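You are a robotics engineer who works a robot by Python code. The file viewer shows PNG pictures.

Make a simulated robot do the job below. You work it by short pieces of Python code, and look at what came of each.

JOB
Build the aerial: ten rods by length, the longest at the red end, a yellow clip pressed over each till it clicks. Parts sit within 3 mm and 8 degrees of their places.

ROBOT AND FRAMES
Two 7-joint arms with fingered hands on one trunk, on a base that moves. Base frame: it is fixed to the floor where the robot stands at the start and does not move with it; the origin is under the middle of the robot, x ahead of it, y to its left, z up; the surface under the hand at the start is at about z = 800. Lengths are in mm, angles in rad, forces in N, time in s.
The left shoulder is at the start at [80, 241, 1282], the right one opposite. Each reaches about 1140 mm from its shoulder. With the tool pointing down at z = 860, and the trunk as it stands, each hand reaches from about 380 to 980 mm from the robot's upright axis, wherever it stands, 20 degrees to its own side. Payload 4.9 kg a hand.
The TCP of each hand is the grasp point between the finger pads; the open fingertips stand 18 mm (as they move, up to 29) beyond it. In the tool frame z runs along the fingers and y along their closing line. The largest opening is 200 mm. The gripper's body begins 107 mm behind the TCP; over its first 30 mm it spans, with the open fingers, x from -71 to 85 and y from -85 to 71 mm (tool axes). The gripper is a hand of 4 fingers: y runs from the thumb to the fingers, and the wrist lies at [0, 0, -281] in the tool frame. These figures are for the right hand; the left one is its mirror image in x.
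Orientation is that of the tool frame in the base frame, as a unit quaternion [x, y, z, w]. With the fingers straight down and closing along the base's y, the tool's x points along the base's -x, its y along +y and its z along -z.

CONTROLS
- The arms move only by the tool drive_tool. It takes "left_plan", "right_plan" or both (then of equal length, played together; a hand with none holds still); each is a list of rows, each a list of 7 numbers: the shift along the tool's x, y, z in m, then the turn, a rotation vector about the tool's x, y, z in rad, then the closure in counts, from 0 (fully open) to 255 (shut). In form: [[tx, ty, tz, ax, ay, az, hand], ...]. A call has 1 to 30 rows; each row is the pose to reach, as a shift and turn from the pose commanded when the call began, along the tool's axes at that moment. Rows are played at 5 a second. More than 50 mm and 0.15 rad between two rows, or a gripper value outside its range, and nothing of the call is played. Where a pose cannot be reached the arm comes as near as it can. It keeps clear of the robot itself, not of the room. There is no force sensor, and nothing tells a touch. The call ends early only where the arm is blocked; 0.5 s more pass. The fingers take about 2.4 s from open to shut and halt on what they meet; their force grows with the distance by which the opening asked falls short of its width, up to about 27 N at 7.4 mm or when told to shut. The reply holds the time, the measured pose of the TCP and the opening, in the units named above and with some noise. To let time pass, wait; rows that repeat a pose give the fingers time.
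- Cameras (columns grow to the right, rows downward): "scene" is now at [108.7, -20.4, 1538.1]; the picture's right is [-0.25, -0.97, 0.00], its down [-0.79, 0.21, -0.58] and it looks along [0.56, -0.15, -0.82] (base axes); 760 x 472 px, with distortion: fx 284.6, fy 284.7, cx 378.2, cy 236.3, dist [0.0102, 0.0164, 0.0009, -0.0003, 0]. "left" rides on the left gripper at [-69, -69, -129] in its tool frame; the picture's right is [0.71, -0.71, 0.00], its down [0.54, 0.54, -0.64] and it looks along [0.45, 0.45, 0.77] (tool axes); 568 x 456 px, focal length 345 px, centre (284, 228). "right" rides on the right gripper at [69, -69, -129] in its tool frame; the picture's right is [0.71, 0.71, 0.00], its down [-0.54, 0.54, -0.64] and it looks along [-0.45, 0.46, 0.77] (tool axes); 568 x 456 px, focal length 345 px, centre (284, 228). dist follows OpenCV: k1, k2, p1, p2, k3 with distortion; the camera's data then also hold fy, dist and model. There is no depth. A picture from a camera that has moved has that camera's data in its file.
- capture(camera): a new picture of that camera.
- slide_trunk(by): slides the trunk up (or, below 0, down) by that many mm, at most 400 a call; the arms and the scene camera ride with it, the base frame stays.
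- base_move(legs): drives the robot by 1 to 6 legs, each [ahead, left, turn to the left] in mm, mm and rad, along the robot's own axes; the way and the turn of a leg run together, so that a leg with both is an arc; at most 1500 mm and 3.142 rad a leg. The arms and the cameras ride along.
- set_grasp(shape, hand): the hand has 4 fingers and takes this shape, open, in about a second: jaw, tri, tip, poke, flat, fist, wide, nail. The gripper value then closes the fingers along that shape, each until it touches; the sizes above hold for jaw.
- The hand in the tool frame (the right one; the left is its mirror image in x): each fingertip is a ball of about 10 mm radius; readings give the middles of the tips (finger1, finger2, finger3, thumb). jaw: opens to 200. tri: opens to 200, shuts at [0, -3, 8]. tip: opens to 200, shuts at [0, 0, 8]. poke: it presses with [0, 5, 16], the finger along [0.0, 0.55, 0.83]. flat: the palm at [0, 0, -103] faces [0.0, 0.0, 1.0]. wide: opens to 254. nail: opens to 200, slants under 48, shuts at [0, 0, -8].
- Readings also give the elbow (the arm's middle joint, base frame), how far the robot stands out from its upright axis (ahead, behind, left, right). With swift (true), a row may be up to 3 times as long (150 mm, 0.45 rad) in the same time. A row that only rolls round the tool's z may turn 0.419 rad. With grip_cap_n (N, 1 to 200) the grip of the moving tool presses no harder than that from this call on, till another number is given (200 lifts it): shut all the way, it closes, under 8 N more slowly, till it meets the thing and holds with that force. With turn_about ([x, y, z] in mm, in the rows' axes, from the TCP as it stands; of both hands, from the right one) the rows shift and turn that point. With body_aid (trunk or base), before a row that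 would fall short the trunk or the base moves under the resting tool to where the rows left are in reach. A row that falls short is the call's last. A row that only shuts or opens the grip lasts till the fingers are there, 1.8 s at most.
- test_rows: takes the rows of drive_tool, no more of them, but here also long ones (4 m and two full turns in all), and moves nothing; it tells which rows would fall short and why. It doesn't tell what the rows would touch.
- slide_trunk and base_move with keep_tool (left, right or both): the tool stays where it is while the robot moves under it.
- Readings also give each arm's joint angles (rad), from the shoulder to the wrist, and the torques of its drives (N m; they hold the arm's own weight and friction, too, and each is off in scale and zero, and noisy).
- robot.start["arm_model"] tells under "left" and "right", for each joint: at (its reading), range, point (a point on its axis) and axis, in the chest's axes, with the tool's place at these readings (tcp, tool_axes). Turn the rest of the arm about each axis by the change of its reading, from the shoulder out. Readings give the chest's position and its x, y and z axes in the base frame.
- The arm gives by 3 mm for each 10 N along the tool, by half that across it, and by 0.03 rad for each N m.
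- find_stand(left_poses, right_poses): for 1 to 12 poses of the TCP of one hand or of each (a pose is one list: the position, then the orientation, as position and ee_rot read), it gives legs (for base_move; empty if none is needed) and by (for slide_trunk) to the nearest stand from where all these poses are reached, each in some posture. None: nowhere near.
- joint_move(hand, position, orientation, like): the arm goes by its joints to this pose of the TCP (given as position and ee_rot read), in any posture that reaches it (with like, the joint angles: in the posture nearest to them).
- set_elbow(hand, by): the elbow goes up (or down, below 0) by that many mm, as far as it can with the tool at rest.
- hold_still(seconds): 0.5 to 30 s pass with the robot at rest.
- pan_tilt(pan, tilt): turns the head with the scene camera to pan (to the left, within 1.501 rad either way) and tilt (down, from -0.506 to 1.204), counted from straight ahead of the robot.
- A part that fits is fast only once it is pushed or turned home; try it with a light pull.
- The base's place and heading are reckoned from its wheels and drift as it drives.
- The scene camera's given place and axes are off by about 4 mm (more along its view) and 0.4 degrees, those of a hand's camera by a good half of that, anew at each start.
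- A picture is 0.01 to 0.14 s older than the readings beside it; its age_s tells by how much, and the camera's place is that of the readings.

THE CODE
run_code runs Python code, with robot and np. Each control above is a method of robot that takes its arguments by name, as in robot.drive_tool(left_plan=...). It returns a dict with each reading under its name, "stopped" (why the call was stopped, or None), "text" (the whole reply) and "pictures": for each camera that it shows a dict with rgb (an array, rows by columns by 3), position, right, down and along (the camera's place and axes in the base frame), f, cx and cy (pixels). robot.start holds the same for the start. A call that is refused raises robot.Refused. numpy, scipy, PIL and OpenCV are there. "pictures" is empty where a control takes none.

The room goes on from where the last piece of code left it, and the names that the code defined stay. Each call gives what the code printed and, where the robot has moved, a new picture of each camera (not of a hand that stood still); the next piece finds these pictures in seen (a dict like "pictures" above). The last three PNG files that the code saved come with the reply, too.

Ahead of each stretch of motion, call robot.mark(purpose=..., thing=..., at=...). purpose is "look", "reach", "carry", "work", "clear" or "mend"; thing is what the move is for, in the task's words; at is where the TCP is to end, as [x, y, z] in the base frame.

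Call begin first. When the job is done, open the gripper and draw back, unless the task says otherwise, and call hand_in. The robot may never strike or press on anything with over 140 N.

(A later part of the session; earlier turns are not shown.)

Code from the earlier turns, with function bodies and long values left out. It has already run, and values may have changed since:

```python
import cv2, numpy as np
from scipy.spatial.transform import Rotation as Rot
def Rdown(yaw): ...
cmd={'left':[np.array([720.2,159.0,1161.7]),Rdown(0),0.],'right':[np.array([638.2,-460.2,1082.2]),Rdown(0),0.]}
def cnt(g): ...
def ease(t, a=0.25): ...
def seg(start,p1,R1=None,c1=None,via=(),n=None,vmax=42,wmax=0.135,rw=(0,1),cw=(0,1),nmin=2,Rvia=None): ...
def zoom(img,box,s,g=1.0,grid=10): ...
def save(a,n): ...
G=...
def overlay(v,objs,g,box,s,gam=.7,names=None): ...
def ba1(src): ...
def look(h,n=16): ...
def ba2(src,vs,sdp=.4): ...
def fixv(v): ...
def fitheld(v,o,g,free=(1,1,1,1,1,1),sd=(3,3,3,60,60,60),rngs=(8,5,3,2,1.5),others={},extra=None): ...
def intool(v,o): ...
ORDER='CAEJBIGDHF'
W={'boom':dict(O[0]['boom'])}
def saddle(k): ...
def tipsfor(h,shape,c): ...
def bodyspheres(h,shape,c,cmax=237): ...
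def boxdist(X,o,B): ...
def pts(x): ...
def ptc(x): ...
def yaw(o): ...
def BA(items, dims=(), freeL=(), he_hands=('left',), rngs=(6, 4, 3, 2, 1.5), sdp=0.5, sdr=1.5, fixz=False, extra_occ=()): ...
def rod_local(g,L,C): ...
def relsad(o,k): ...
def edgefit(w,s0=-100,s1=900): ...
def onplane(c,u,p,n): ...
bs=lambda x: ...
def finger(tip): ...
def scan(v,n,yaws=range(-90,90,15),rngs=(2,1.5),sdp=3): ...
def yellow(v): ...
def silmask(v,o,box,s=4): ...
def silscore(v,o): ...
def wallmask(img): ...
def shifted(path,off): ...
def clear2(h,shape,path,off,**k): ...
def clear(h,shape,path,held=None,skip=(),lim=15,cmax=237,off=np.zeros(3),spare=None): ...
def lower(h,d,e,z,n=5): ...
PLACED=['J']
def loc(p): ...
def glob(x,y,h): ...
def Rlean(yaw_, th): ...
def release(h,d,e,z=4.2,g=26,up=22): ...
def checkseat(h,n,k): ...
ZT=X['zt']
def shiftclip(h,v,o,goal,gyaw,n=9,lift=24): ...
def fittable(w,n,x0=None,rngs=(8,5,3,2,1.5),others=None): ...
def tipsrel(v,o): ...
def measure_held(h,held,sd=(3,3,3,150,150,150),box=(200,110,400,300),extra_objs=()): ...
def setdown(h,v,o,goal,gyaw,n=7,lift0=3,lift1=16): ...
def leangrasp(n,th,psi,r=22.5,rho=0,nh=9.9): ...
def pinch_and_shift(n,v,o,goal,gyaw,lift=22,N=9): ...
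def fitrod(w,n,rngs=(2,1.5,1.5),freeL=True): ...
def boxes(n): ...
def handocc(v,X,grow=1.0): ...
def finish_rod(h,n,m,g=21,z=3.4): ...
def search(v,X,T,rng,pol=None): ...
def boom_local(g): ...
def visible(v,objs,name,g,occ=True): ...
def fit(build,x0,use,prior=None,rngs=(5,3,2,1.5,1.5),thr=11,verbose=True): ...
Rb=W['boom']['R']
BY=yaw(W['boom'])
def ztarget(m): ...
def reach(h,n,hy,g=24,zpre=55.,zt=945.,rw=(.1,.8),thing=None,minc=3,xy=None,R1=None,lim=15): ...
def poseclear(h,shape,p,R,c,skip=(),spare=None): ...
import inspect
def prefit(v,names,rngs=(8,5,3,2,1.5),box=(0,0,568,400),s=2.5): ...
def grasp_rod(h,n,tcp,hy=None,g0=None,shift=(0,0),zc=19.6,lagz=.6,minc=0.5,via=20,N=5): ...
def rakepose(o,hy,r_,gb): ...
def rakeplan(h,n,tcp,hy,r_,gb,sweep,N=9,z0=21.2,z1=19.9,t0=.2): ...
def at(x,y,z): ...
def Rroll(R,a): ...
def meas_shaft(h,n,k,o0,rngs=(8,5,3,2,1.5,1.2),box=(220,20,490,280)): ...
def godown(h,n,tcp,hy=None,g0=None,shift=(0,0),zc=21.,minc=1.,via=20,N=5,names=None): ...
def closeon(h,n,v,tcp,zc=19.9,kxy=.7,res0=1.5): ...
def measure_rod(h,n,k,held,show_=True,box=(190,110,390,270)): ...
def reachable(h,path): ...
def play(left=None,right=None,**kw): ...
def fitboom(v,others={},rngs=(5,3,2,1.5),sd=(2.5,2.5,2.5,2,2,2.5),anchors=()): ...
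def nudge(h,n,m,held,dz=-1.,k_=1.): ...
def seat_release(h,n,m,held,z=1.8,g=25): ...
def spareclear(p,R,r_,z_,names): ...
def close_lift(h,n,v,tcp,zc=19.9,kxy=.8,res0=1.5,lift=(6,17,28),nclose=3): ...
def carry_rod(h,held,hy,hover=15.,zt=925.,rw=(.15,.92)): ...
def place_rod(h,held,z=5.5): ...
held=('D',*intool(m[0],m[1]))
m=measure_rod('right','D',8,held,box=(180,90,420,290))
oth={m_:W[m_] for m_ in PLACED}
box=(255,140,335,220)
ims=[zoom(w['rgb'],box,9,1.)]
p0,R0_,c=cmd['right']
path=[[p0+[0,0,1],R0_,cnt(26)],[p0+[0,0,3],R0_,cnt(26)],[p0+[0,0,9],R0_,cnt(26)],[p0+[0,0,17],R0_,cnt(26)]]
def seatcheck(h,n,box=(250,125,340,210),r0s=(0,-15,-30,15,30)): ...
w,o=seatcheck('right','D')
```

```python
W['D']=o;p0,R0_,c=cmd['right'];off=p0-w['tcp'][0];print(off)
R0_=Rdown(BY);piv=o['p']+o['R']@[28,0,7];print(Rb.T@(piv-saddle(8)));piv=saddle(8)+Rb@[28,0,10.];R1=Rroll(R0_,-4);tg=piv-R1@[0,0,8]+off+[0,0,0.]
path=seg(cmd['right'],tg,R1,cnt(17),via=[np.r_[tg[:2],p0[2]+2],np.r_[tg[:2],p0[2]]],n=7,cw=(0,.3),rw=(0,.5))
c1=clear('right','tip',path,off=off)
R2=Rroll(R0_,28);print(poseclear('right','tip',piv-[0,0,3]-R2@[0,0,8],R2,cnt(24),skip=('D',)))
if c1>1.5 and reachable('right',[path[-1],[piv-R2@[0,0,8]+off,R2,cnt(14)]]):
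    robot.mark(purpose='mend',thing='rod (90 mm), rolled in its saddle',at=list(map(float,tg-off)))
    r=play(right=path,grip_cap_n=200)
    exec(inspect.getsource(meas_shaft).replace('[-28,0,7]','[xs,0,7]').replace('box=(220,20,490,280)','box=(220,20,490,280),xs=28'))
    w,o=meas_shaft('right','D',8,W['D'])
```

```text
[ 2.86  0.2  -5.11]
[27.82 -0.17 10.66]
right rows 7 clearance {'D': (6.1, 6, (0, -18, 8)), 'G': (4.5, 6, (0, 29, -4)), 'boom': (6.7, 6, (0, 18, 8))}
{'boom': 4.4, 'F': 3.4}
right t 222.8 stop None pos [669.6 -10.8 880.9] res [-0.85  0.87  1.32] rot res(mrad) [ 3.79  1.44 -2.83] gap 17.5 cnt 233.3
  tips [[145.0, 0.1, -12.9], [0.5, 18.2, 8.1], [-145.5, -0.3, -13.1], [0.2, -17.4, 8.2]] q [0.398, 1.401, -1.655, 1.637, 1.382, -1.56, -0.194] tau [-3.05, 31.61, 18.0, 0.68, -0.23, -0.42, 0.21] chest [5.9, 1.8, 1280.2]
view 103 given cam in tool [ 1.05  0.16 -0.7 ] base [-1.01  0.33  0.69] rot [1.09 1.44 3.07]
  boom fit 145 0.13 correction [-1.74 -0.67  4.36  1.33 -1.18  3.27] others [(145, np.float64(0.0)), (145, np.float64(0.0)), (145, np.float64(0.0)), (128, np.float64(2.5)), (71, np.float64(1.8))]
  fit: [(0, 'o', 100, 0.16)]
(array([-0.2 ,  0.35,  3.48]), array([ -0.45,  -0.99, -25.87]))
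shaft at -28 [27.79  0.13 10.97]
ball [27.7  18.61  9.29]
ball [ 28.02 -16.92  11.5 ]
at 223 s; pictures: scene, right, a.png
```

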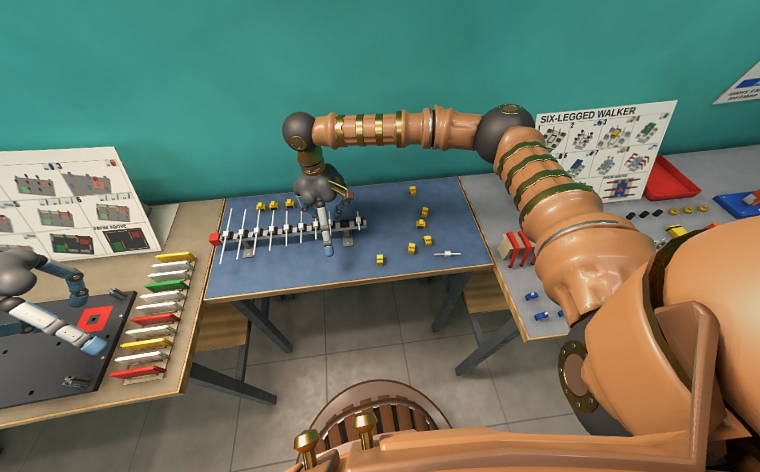

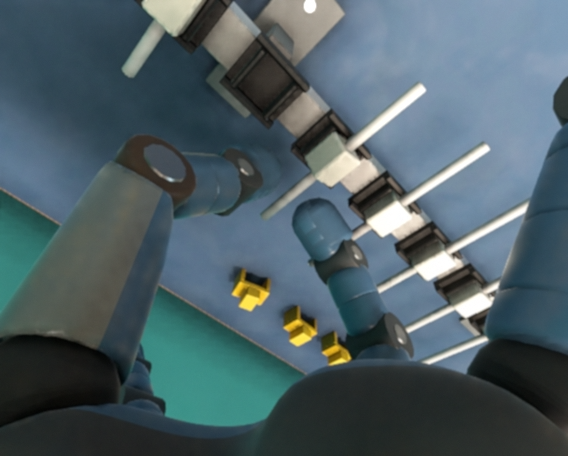

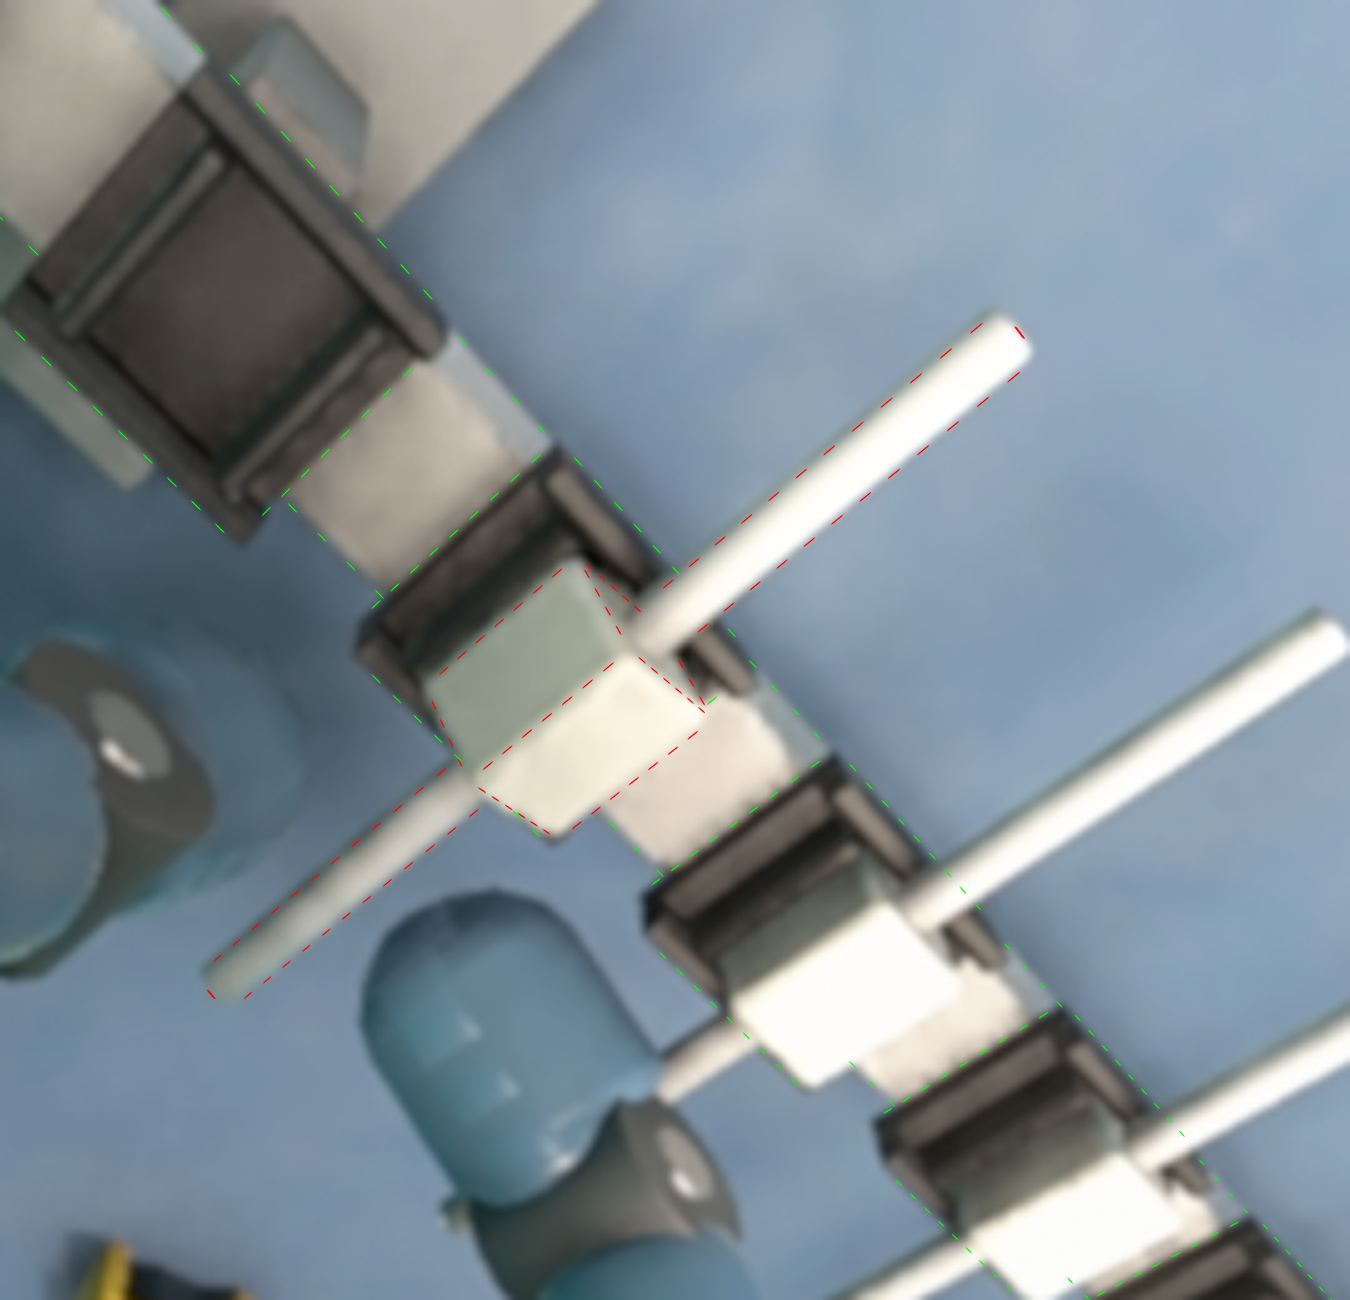

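```python
W['D']=o;p0,R0_,c=cmd['right'];q=p0+Rb@[0,-.3,.8]
robot.mark(purpose='mend',thing='rod (90 mm), rolled in its saddle',at=list(map(float,q)))
r=play(right=[[q,R0_,c],[q,R0_,255]],grip_cap_n=8)
w,o=meas_shaft('right','D',8,o);roll=relsad(o,8)[1][2];W['D']=o
sh=Rb.T@(o['p']+o['R']@[28,0,7]-saddle(8))
if -40<roll<-15 and abs(sh[2]-11)<3:
    p0,R0_,c=cmd['right'];off=p0-w['tcp'][0];piv=saddle(8)+Rb@sh+off
    path=[[p0+[0,0,2.],R0_,c]]
    for t in ease(np.arange(1,6)/5):
        Q=Rroll(np.eye(3),-roll*t);path.append([piv+Q@(p0-piv)+Rb@[0,(.5-sh[1])*t,2.+1.*t],Q@R0_,c])
    if clear('right','tip',path,off=off,skip=('D',),spare=(118,5))>1.5:
        r=play(right=path,grip_cap_n=8)
        w,o=meas_shaft('right','D',8,dict(o,R=Rb,p=saddle(8)+[0,0,6.5]))
```

```text
right t 224.5 stop None pos [669.6 -10.9 881.1] res [-0.81  1.06  0.72] rot res(mrad) [ 3.79  1.44 -2.83] gap 1.9 cnt 255
  tips [[132.9, 0.4, -1.8], [0.2, 9.7, 7.3], [-133.1, -0.1, -2.7], [0.0, -9.3, 8.5]] q [0.398, 1.401, -1.655, 1.637, 1.382, -1.562, -0.194] tau [-3.03, 30.8, 17.21, 1.56, -0.06, -0.38, 0.06] chest [5.8, 1.8, 1280.2]
view 104 given cam in tool [ 1.15  0.15 -0.7 ] base [-1.11  0.33  0.69] rot [1.26 1.22 2.88]
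  boom fit 144 0.15 correction [-1.75 -0.71  4.41  1.62 -1.28  2.97] others [(144, np.float64(0.0)), (144, np.float64(0.0)), (144, np.float64(0.0)), (116, np.float64(3.8)), (71, np.float64(1.7))]
  fit: [(0, 'o', 89, 0.21)]
(array([-0.35,  0.53,  4.17]), array([  0.36,  -2.27, -24.38]))
shaft at -28 [27.63  0.7  12.28]
ball [28.02 10.05 10.89]
ball [28.23 -8.99 10.91]
right rows 6 clearance {'boom': (6.2, 5, (0, -17, 8)), 'G': (6.7, 0, (0, 27, -4))}
right t 226.1 stop None pos [669.6 -14.2 884.5] res [-0.46  0.65  1.65] rot res(mrad) [ 2.81 -2.57 -1.12] gap 1.9 cnt 255
  tips [[116.6, 0.7, 5.7], [-0.3, 10.0, 6.8], [-116.5, 0.0, 6.9], [0.0, -9.3, 8.5]] q [0.663, 1.241, -1.58, 1.792, 1.361, -1.293, -0.342] tau [-3.72, 28.11, 17.98, 3.77, 0.1, 0.5, 0.13] chest [5.1, 1.9, 1281.2]
view 105 given cam in tool [ 0.29 -0.87 -2.03] base [-0.48 -1.48  1.59] rot [-0.9  -0.88  0.53]
  boom fit 145 0.13 correction [-1.65 -2.1   3.37  0.43 -0.25  1.85] others [(119, np.float64(2.0)), (119, np.float64(2.0)), (119, np.float64(2.0)), (115, np.float64(3.6)), (59, np.float64(4.7))]
  fit: [(0, 'o', 84, 0.14)]
(array([ 0.57, -0.64,  6.61]), array([ 0.4 , -2.86, -1.45]))
shaft at -28 [28.54 -0.45 15.01]
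ball [29.2   7.95 18.31]
ball [28.93 -9.52  9.93]
at 226 s; pictures: scene, right, a.png
```

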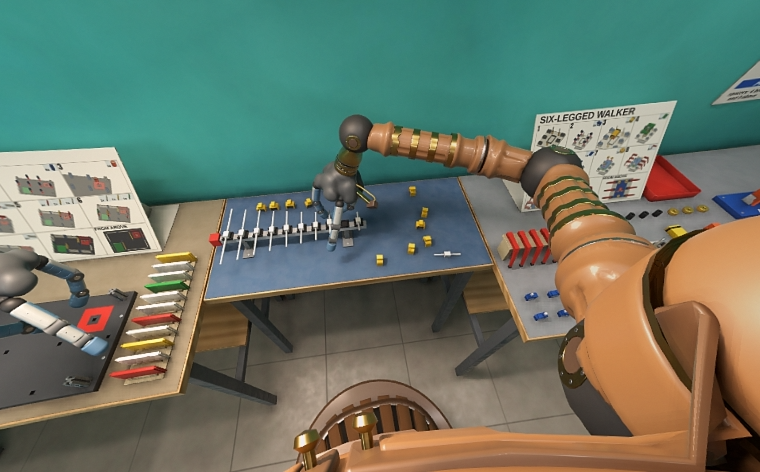

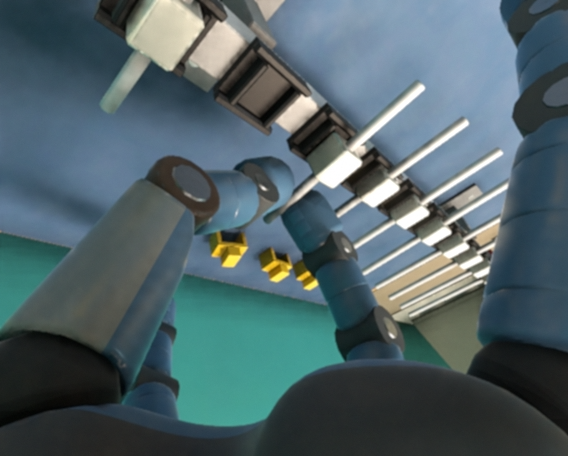

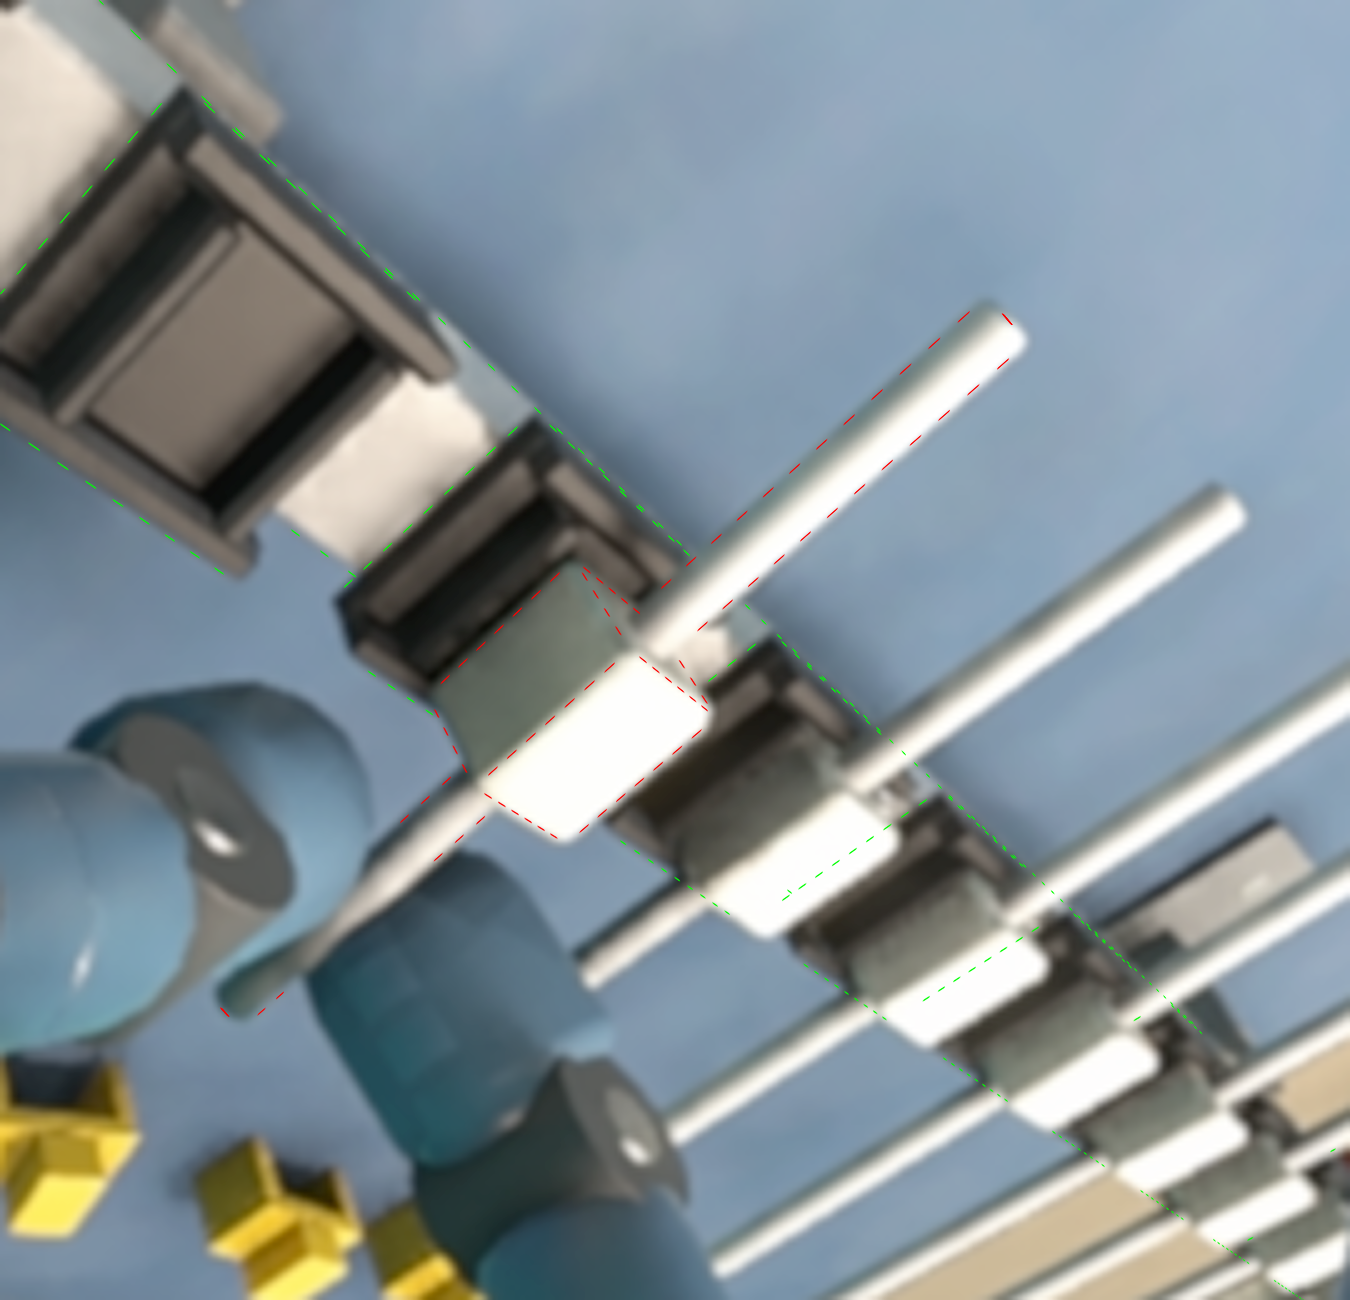

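```python
W['D']=o;p0,R0_,c=cmd['right']
path=[[p0+Rb@[-.5,.8,z],R0_,c] for z in (-.3,-2.5,-5.5,-7.2)]
robot.mark(purpose='mend',thing='rod (90 mm), set into its saddle',at=list(map(float,path[-1][0])))
r=play(right=path,grip_cap_n=8)
w,o=meas_shaft('right','D',8,dict(o,R=Rb,p=saddle(8)+[0,0,1.]))
```

```text
right t 227.1 stop None pos [669.5 -14.3 877. ] res [-0.16 -0.31  1.35] rot res(mrad) [ 2.79 -2.92  0.85] gap 1.9 cnt 255
  tips [[116.6, 0.7, 5.7], [-0.2, 9.8, 7.0], [-116.5, 0.0, 6.9], [0.0, -9.3, 8.5]] q [0.661, 1.232, -1.587, 1.787, 1.351, -1.286, -0.346] tau [-2.32, 27.36, 17.71, 3.29, -0.05, 0.51, 0.17] chest [5.0, 2.0, 1281.2]
view 106 given cam in tool [-0.33  0.71 -1.25] base [0.35 0.18 1.42] rot [0.21 2.03 0.11]
  boom fit 182 0.12 correction [-2.14 -1.17  3.8   1.51 -0.21  1.19] others [(182, np.float64(0.0)), (182, np.float64(0.0)), (182, np.float64(0.0)), (153, np.float64(2.7)), (59, np.float64(4.7))]
  fit: [(0, 'o', 61, 0.15)]
(array([-0.3 , -0.23,  1.36]), array([ 1.25,  0.57, -0.54]))
shaft at -28 [27.69  0.38  8.09]
ball [28.39  8.58 10.99]
ball [28.25 -8.76  2.85]
at 227 s; pictures: scene, right, a.png
```

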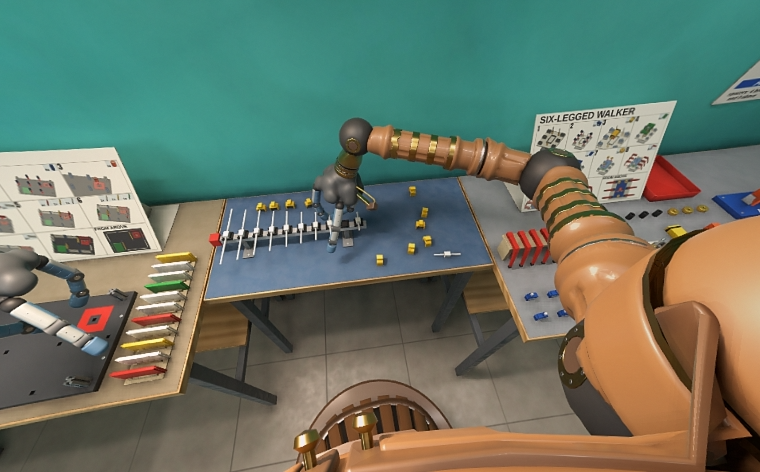

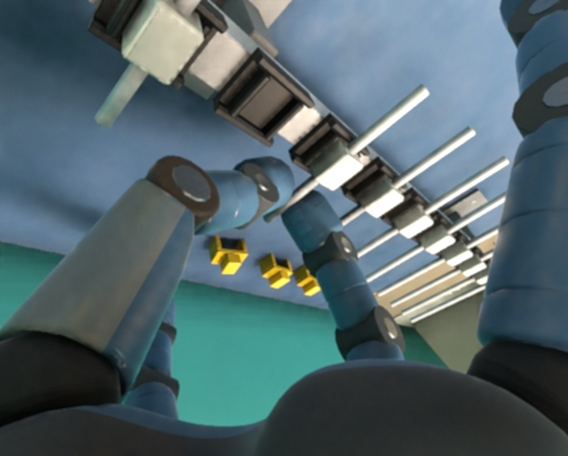

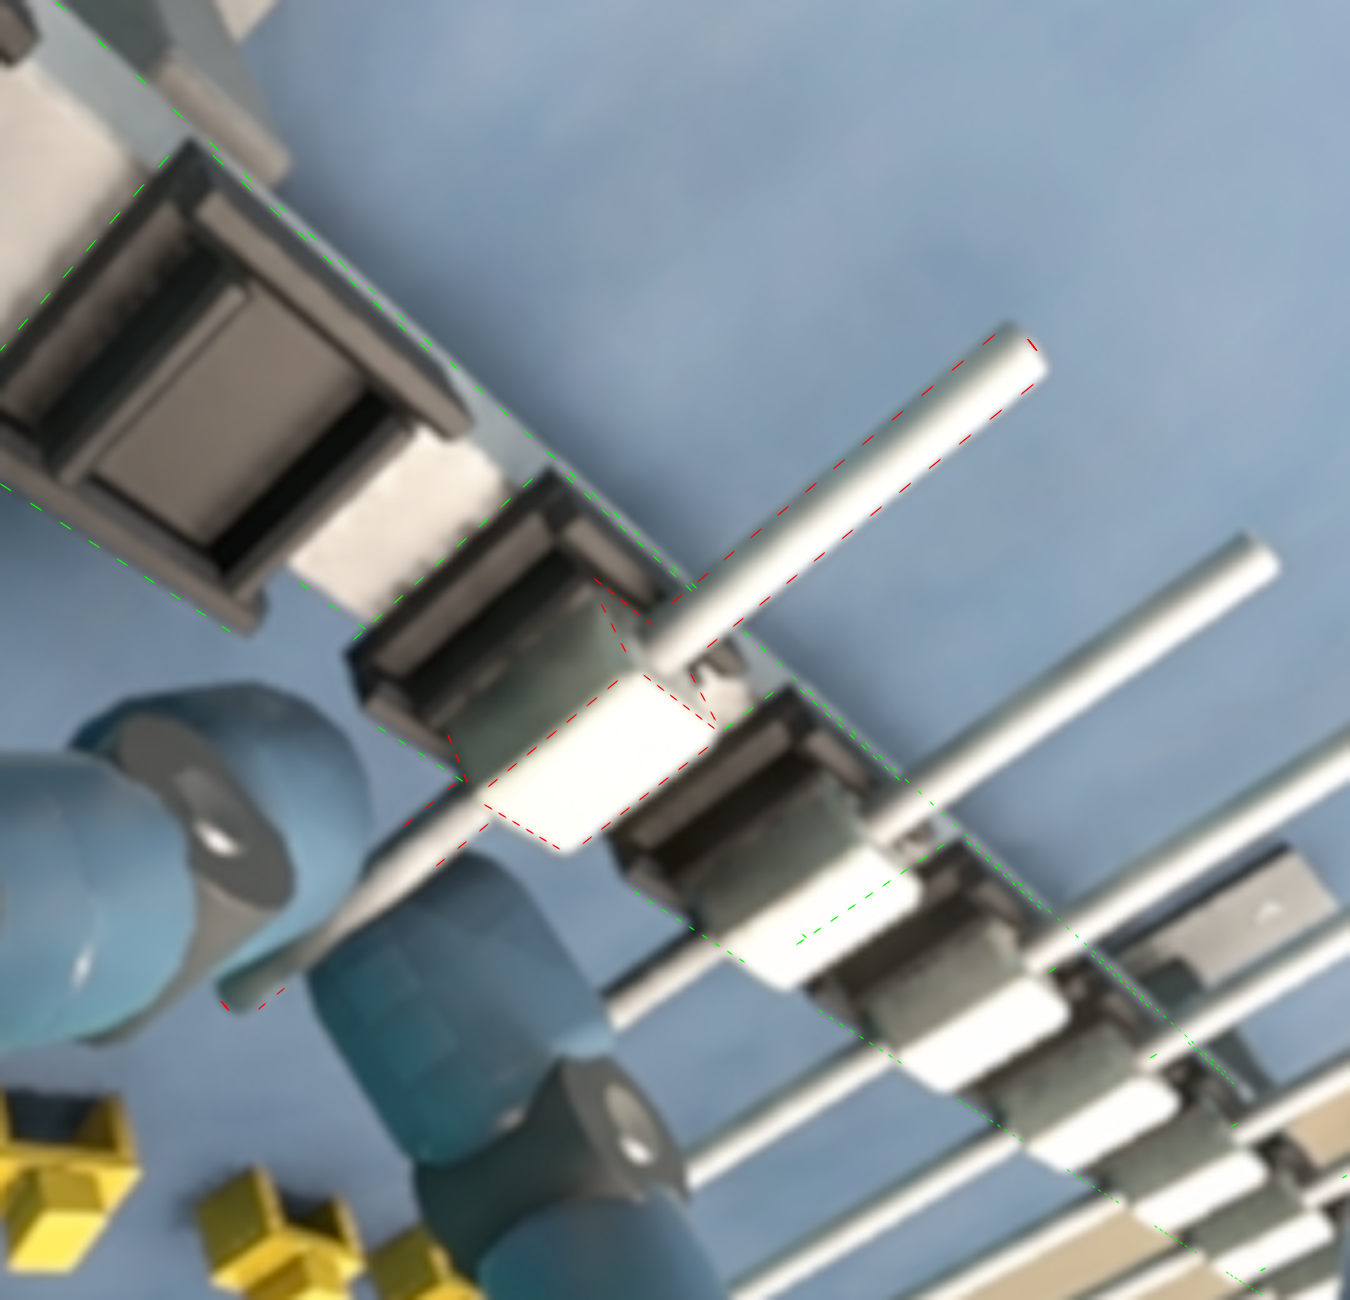

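```python
p0,R0_,c=cmd['right'];ez=R0_[:,2]
path=[[p0,R0_,cnt(23)],[p0-ez*1,R0_,cnt(23)]]+[[p0-ez*s_,Rroll(R0_,a_),cnt(23)] for s_,a_ in ((8,0),(19,-3),(30,-8))]
W['D']=dict(W['D'],p=saddle(8)+[0,0,.8],R=Rb);off=p0-w['tcp'][0]
if clear('right','tip',path,off=off,skip=('D',))>1.5:
    robot.mark(purpose='clear',thing='rod (90 mm)',at=list(map(float,path[-1][0]-off)))
    r=play(right=path,grip_cap_n=200)
    w,o=meas_shaft('right','D',8,W['D'],rngs=(4,3,2,1.5,1.2));PLACED.append('D')
    q=fitheld(w,W['F'],G,rngs=(4,3,2,1.5),sd=(2,2,2,100,60,60),others={**{m_:W[m_] for m_ in PLACED if m_!='F'},'boom':W['boom']});print(relsad(q,10))
```

```text
right rows 5 clearance {'boom': (5.2, 0, (0, -32, -5)), 'G': (10.9, 0, (0, 25, 3)), 'F': (13.0, 0, (0, -54, -35))}
right t 229.4 stop None pos [668.5 -23.5 904.6] res [0.1  0.86 0.83] rot res(mrad) [ 4.9   1.14 -3.32] gap 21.7 cnt 225.7
  tips [[145.7, -0.5, -13.5], [0.3, 20.9, 7.7], [-143.5, 0.5, -10.7], [-0.3, -21.0, 8.6]] q [0.604, 1.328, -1.58, 1.784, 1.391, -1.398, -0.274] tau [-2.19, 28.5, 18.21, 1.87, 0.13, 0.14, 0.02] chest [5.5, 3.4, 1281.0]
view 107 given cam in tool [ 1.   -0.15 -1.39] base [-1.04 -0.32  1.32] rot [-0.29 -0.04 -0.47]
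  boom fit 167 0.18 correction [-2.65 -1.55  4.23  1.88 -0.78  1.59] others [(167, np.float64(0.0)), (167, np.float64(0.0)), (167, np.float64(0.0)), (142, np.float64(2.5)), (124, np.float64(1.0))]
  fit: [(0, 'o', 64, 0.07)]
(array([-0.29, -0.29,  2.1 ]), array([ 0.11, -0.74,  3.88]))
shaft at -28 [27.7  -0.23  9.46]
ball [27.6   9.34 39.22]
ball [ 28.12 -31.32  29.09]
  fit: [(0, 'o', 54, 0.1)]
(array([0.4 , 0.43, 0.53]), array([-0.29,  0.39, -1.28]))
at 229 s; pictures: scene, right, a.png
```

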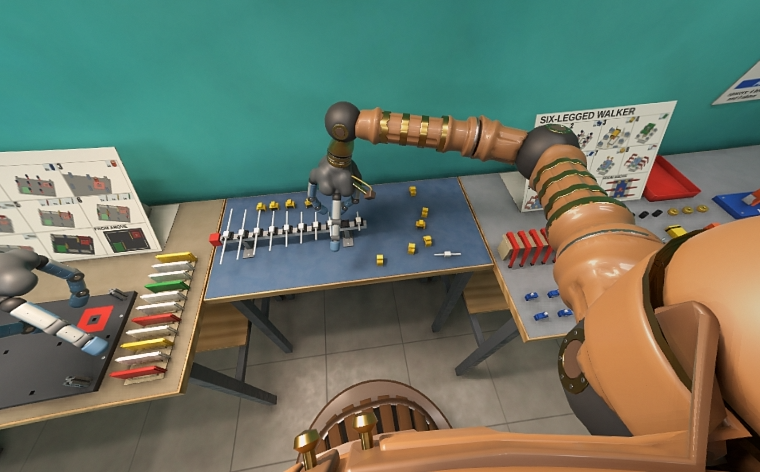

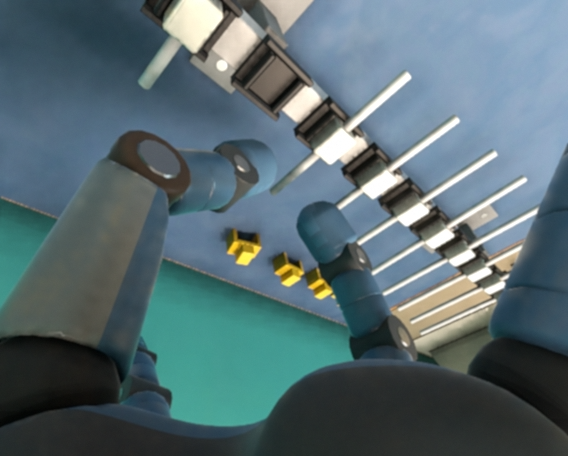

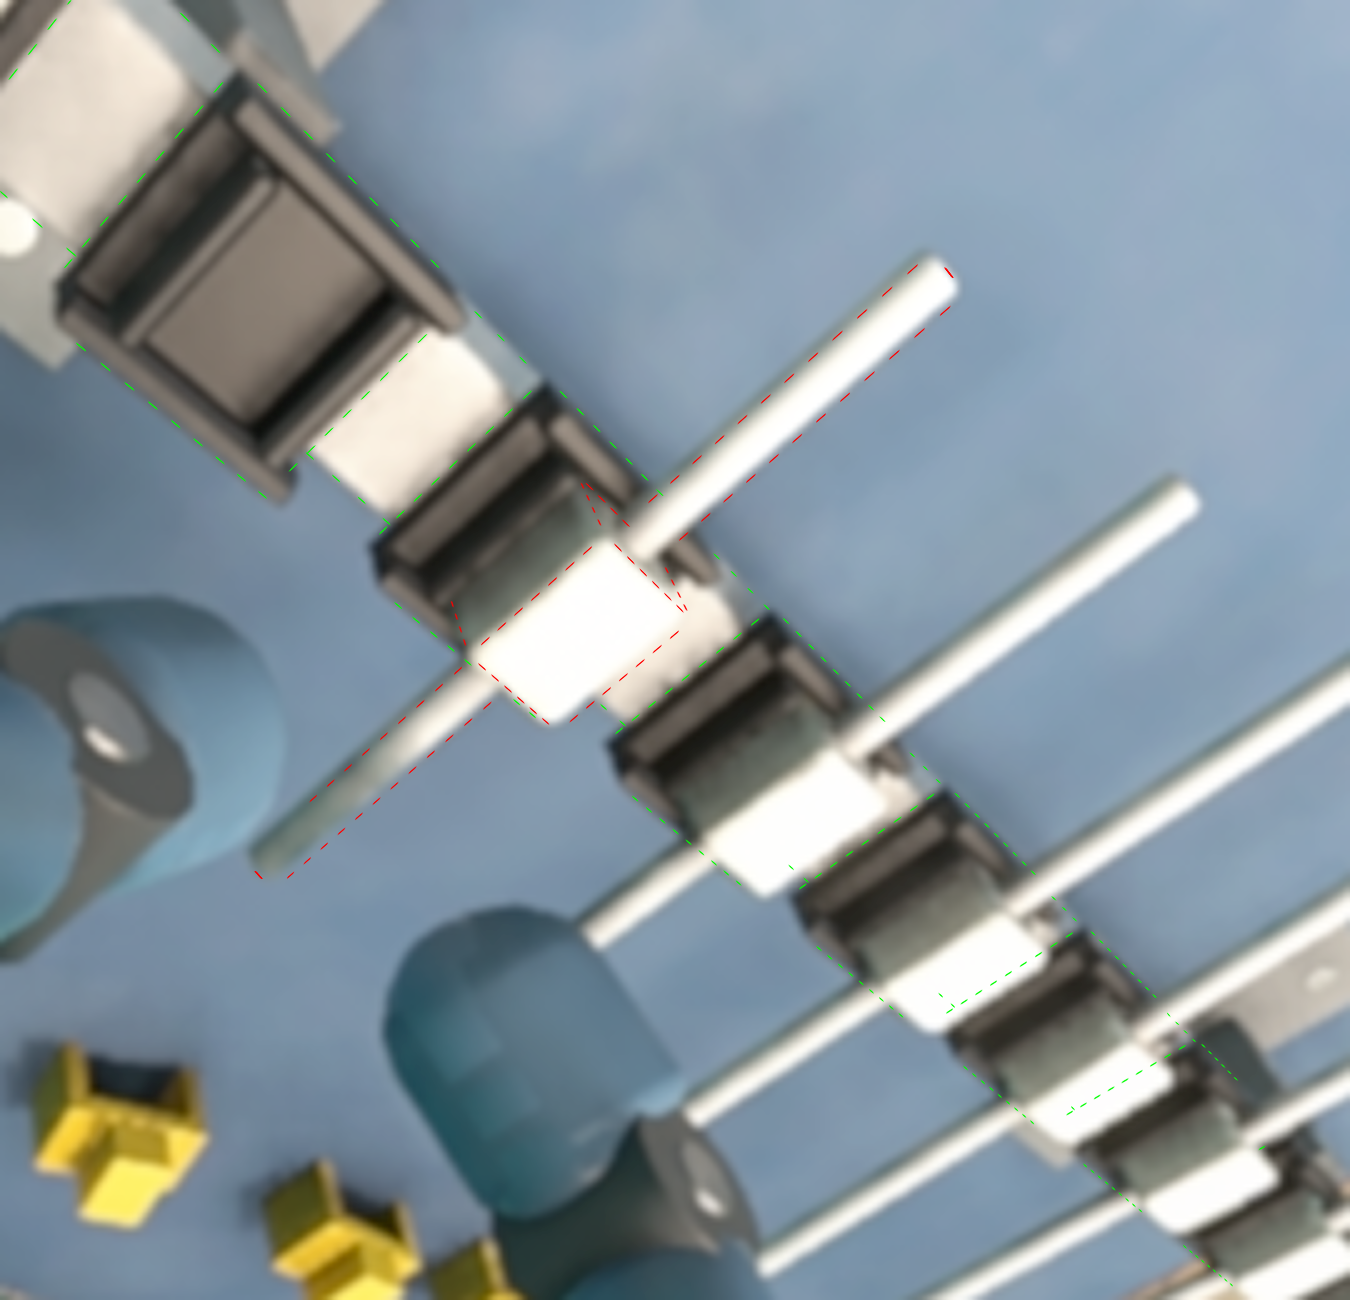

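```python
v=reach('right','H',yaw(W['H'])+14,g=23,zpre=55,rw=(0,.8))
if v:
    N_,tcp=prefit(v,'Hghi',box=(0,0,568,456));print(tcp-v['tcp'][0])
```

```text
right rows 17 clearance {'rackR': (12.1, 16, (-146, 0, -11))}
right t 233.1 stop None pos [ 486.6 -333.5  855.1] res [-1.26 -0.09 -0.84] rot res(mrad) [ 8.49  0.07 -1.49] gap 21.7 cnt 225.7
  tips [[145.7, -0.5, -13.5], [0.3, 20.9, 7.7], [-143.5, 0.5, -10.7], [-0.3, -21.0, 8.6]] q [1.356, 1.272, -1.796, 2.269, 1.201, -1.59, 0.927] tau [-1.99, 22.86, 15.73, 3.37, -0.17, -0.25, 0.16] chest [3.4, 0.8, 1282.9]
view 108 given cam in tool [ 1.19  0.28 -1.61] base [0.26 1.18 1.62] rot [-1.21 -0.99  2.2 ]
  fit: [(0, 'H', 62, 0.07), (0, 'g', 111, 0.26), (0, 'h', 76, 0.21), (0, 'i', 94, 0.19)]
   zt [797.44] +- [0.77]
   H509 [ 488.04 -333.47 -103.58] +- [0.61 0.6  0.24]
   g964 [ 610.34 -292.12  -18.56] +- [0.91 0.63 0.55]
   h431 [ 546.93 -291.31  -91.67] +- [0.71 0.59 0.44]
   i256 [ 533.95 -234.78 -114.05] +- [0.68 0.6  0.35]
   v0 [-0.02  0.01  0.1  -0.02  0.6   0.02] +- [0.5  0.5  0.49 1.41 1.43 1.5 ]
H shift [ 0.08 -0.92] -0.5 local [-111.31 -634.67] -96.6
g shift [ 1.   -0.89] -3.5 local [   5.09 -578.83] -11.6
h shift [ 2.61 -1.24] 1.8 local [ -57.95 -585.7 ] -84.7
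i shift [ 2.87 -1.22] -0.1 local [ -77.68 -531.16] -107.1
[0.   0.   3.48]
at 233 s; pictures: scene, right, a.png
```

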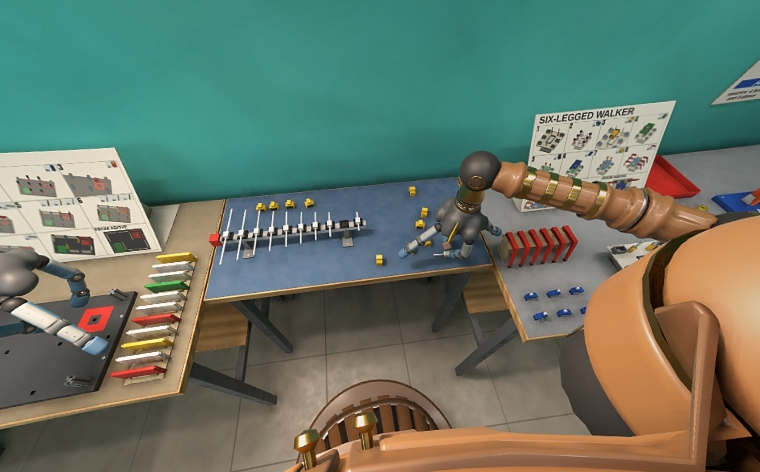

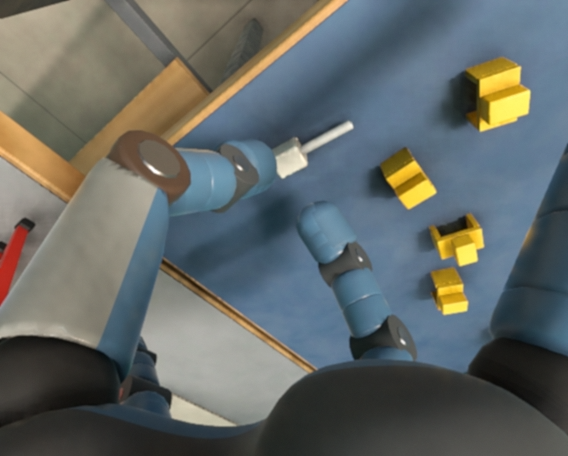

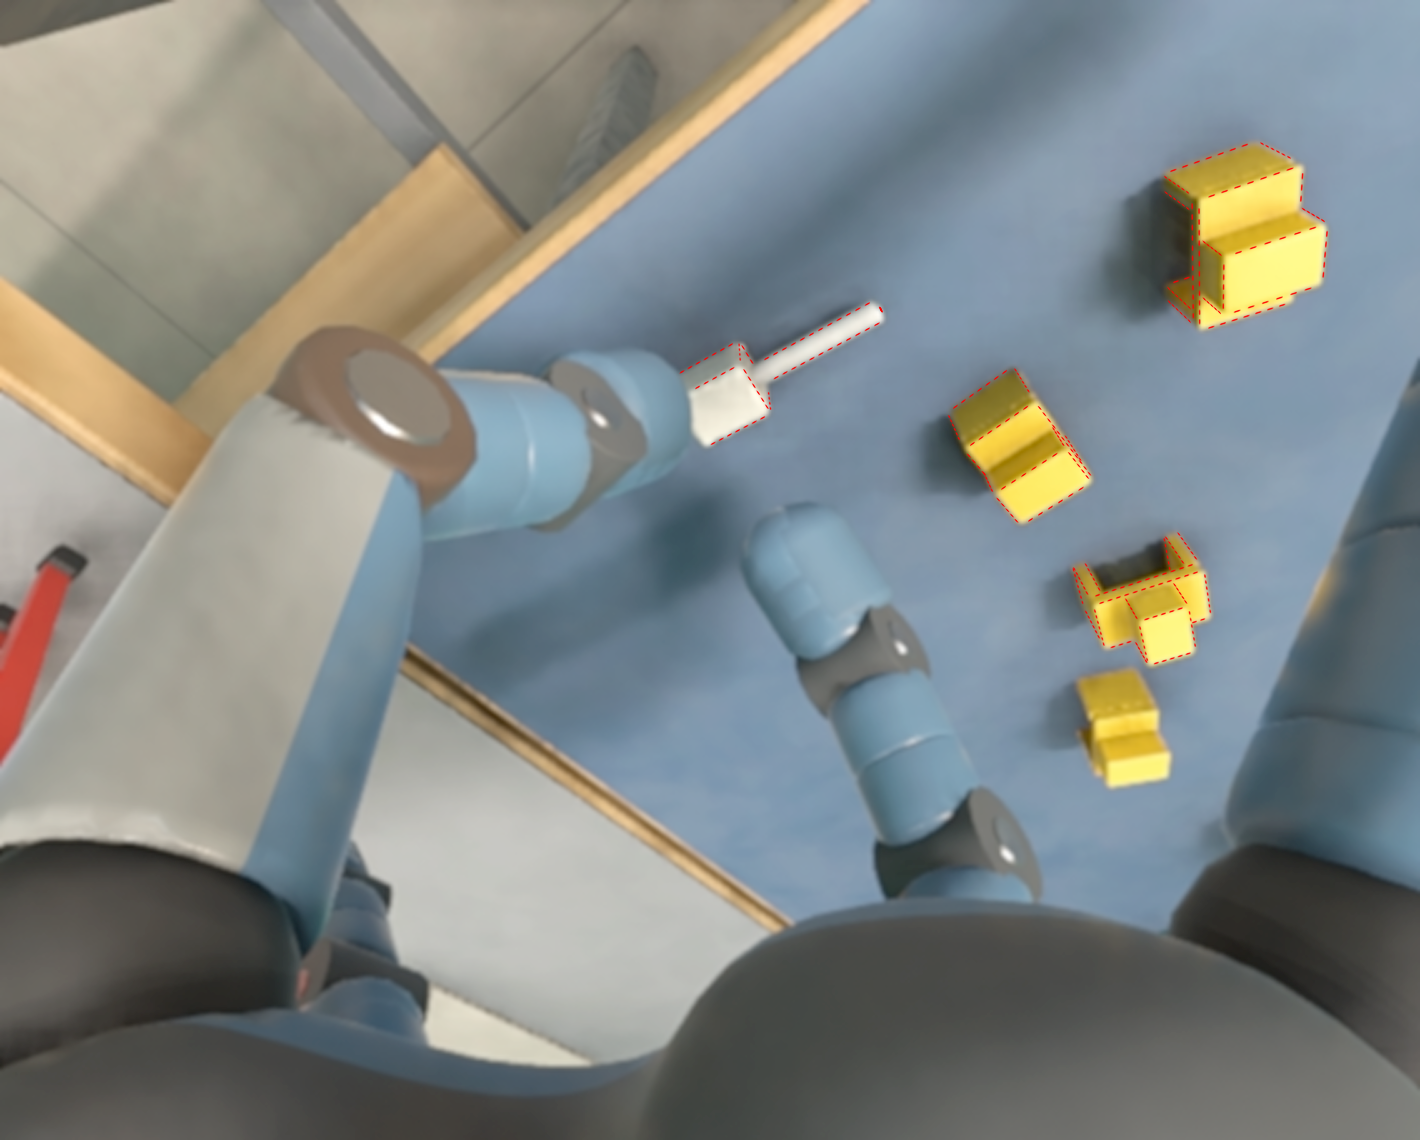

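```python
W.update(N_)
v,tcp=godown('right','H',tcp,hy=yaw(W['H'])+14,zc=20.6,names='Hgh')
if abs(tcp[2]-ZT-21)<3.:v,held=close_lift('right','H',v,tcp,gaps=(22.9,11,11,11),zc=20.0)
```

```text
right rows 5 clearance {'rackR': (10.5, 0, (-146, 0, -11)), 'H': (3.8, 4, (0, 21, 8)), 'table': (2.6, 4, (0, 21, 8))}
right t 234.4 stop None pos [ 489.1 -333.1  819.3] res [-0.2   0.28  0.41] rot res(mrad) [5.66 0.02 1.14] gap 21.8 cnt 225.7
  tips [[145.7, -0.5, -13.5], [0.3, 20.9, 7.7], [-143.5, 0.5, -10.7], [-0.3, -21.0, 8.6]] q [1.358, 1.23, -1.859, 2.227, 1.131, -1.557, 0.913] tau [-2.31, 21.53, 13.82, 3.54, -0.26, -0.04, 0.16] chest [3.2, 0.8, 1283.0]
view 109 given cam in tool [ 1.44 -1.01 -2.11] base [-1.02  1.42  2.11] rot [-1.66 -0.14 -1.3 ]
  fit: [(0, 'H', 89, 0.18), (0, 'g', 101, 0.23), (0, 'h', 76, 0.26)]
   zt [798.04] +- [0.59]
   H264 [ 489.02 -333.25 -103.33] +- [0.56 0.56 0.14]
   g360 [ 611.   -291.5   -18.73] +- [0.78 0.61 0.56]
   h143 [ 547.77 -290.79  -91.67] +- [0.63 0.57 0.41]
   v0 [-0.01 -0.    0.08  0.79 -0.1  -0.01] +- [0.5  0.5  0.49 1.39 1.44 1.5 ]
H shift [0.98 0.22] 0.2 local [-110.36 -634.34] -96.4
g shift [0.65 0.61] -0.2 local [   5.67 -578.14] -11.8
h shift [0.84 0.53] 0.0 local [ -57.18 -585.08] -84.7
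dz [0.   0.   2.89] tcp height 21.25965984041966 rel [-0.16  0.05 21.26]
adjust [-0.03 -0.12 -1.26]
right t 236.3 stop None pos [ 488.1 -333.5  844.5] res [-1.17 -0.   -1.13] rot res(mrad) [5.66 0.02 1.14] gap 13.8 cnt 241.0
  tips [[118.1, -0.1, 4.7], [1.3, 14.3, 7.1], [-127.7, -0.2, 0.5], [0.1, -13.5, 6.1]] q [1.353, 1.262, -1.813, 2.255, 1.182, -1.58, 0.929] tau [-3.21, 22.27, 15.0, 3.21, 0.09, -0.23, 0.05] chest [3.2, 1.0, 1280.5]
view 110 given cam in tool [ 1.12  0.59 -1.71] base [0.58 1.12 1.71] rot [-1.28 -1.1  -0.29]
  fit: [(0, 'o', 65, 0.12)]
  fit: [(0, 'o', 64, 0.12)]
  fit: [(0, 'o', 25, 0.5)]
H in tool [-0.73  1.98 20.42] [-4.39 -0.93  2.14]
  tip on part [-2.75 12.62 12.9 ] [-4.45]
  tip on part [  0.59 -14.95  14.88] [-1.89]
at 236 s; pictures: scene, right, a.png
```

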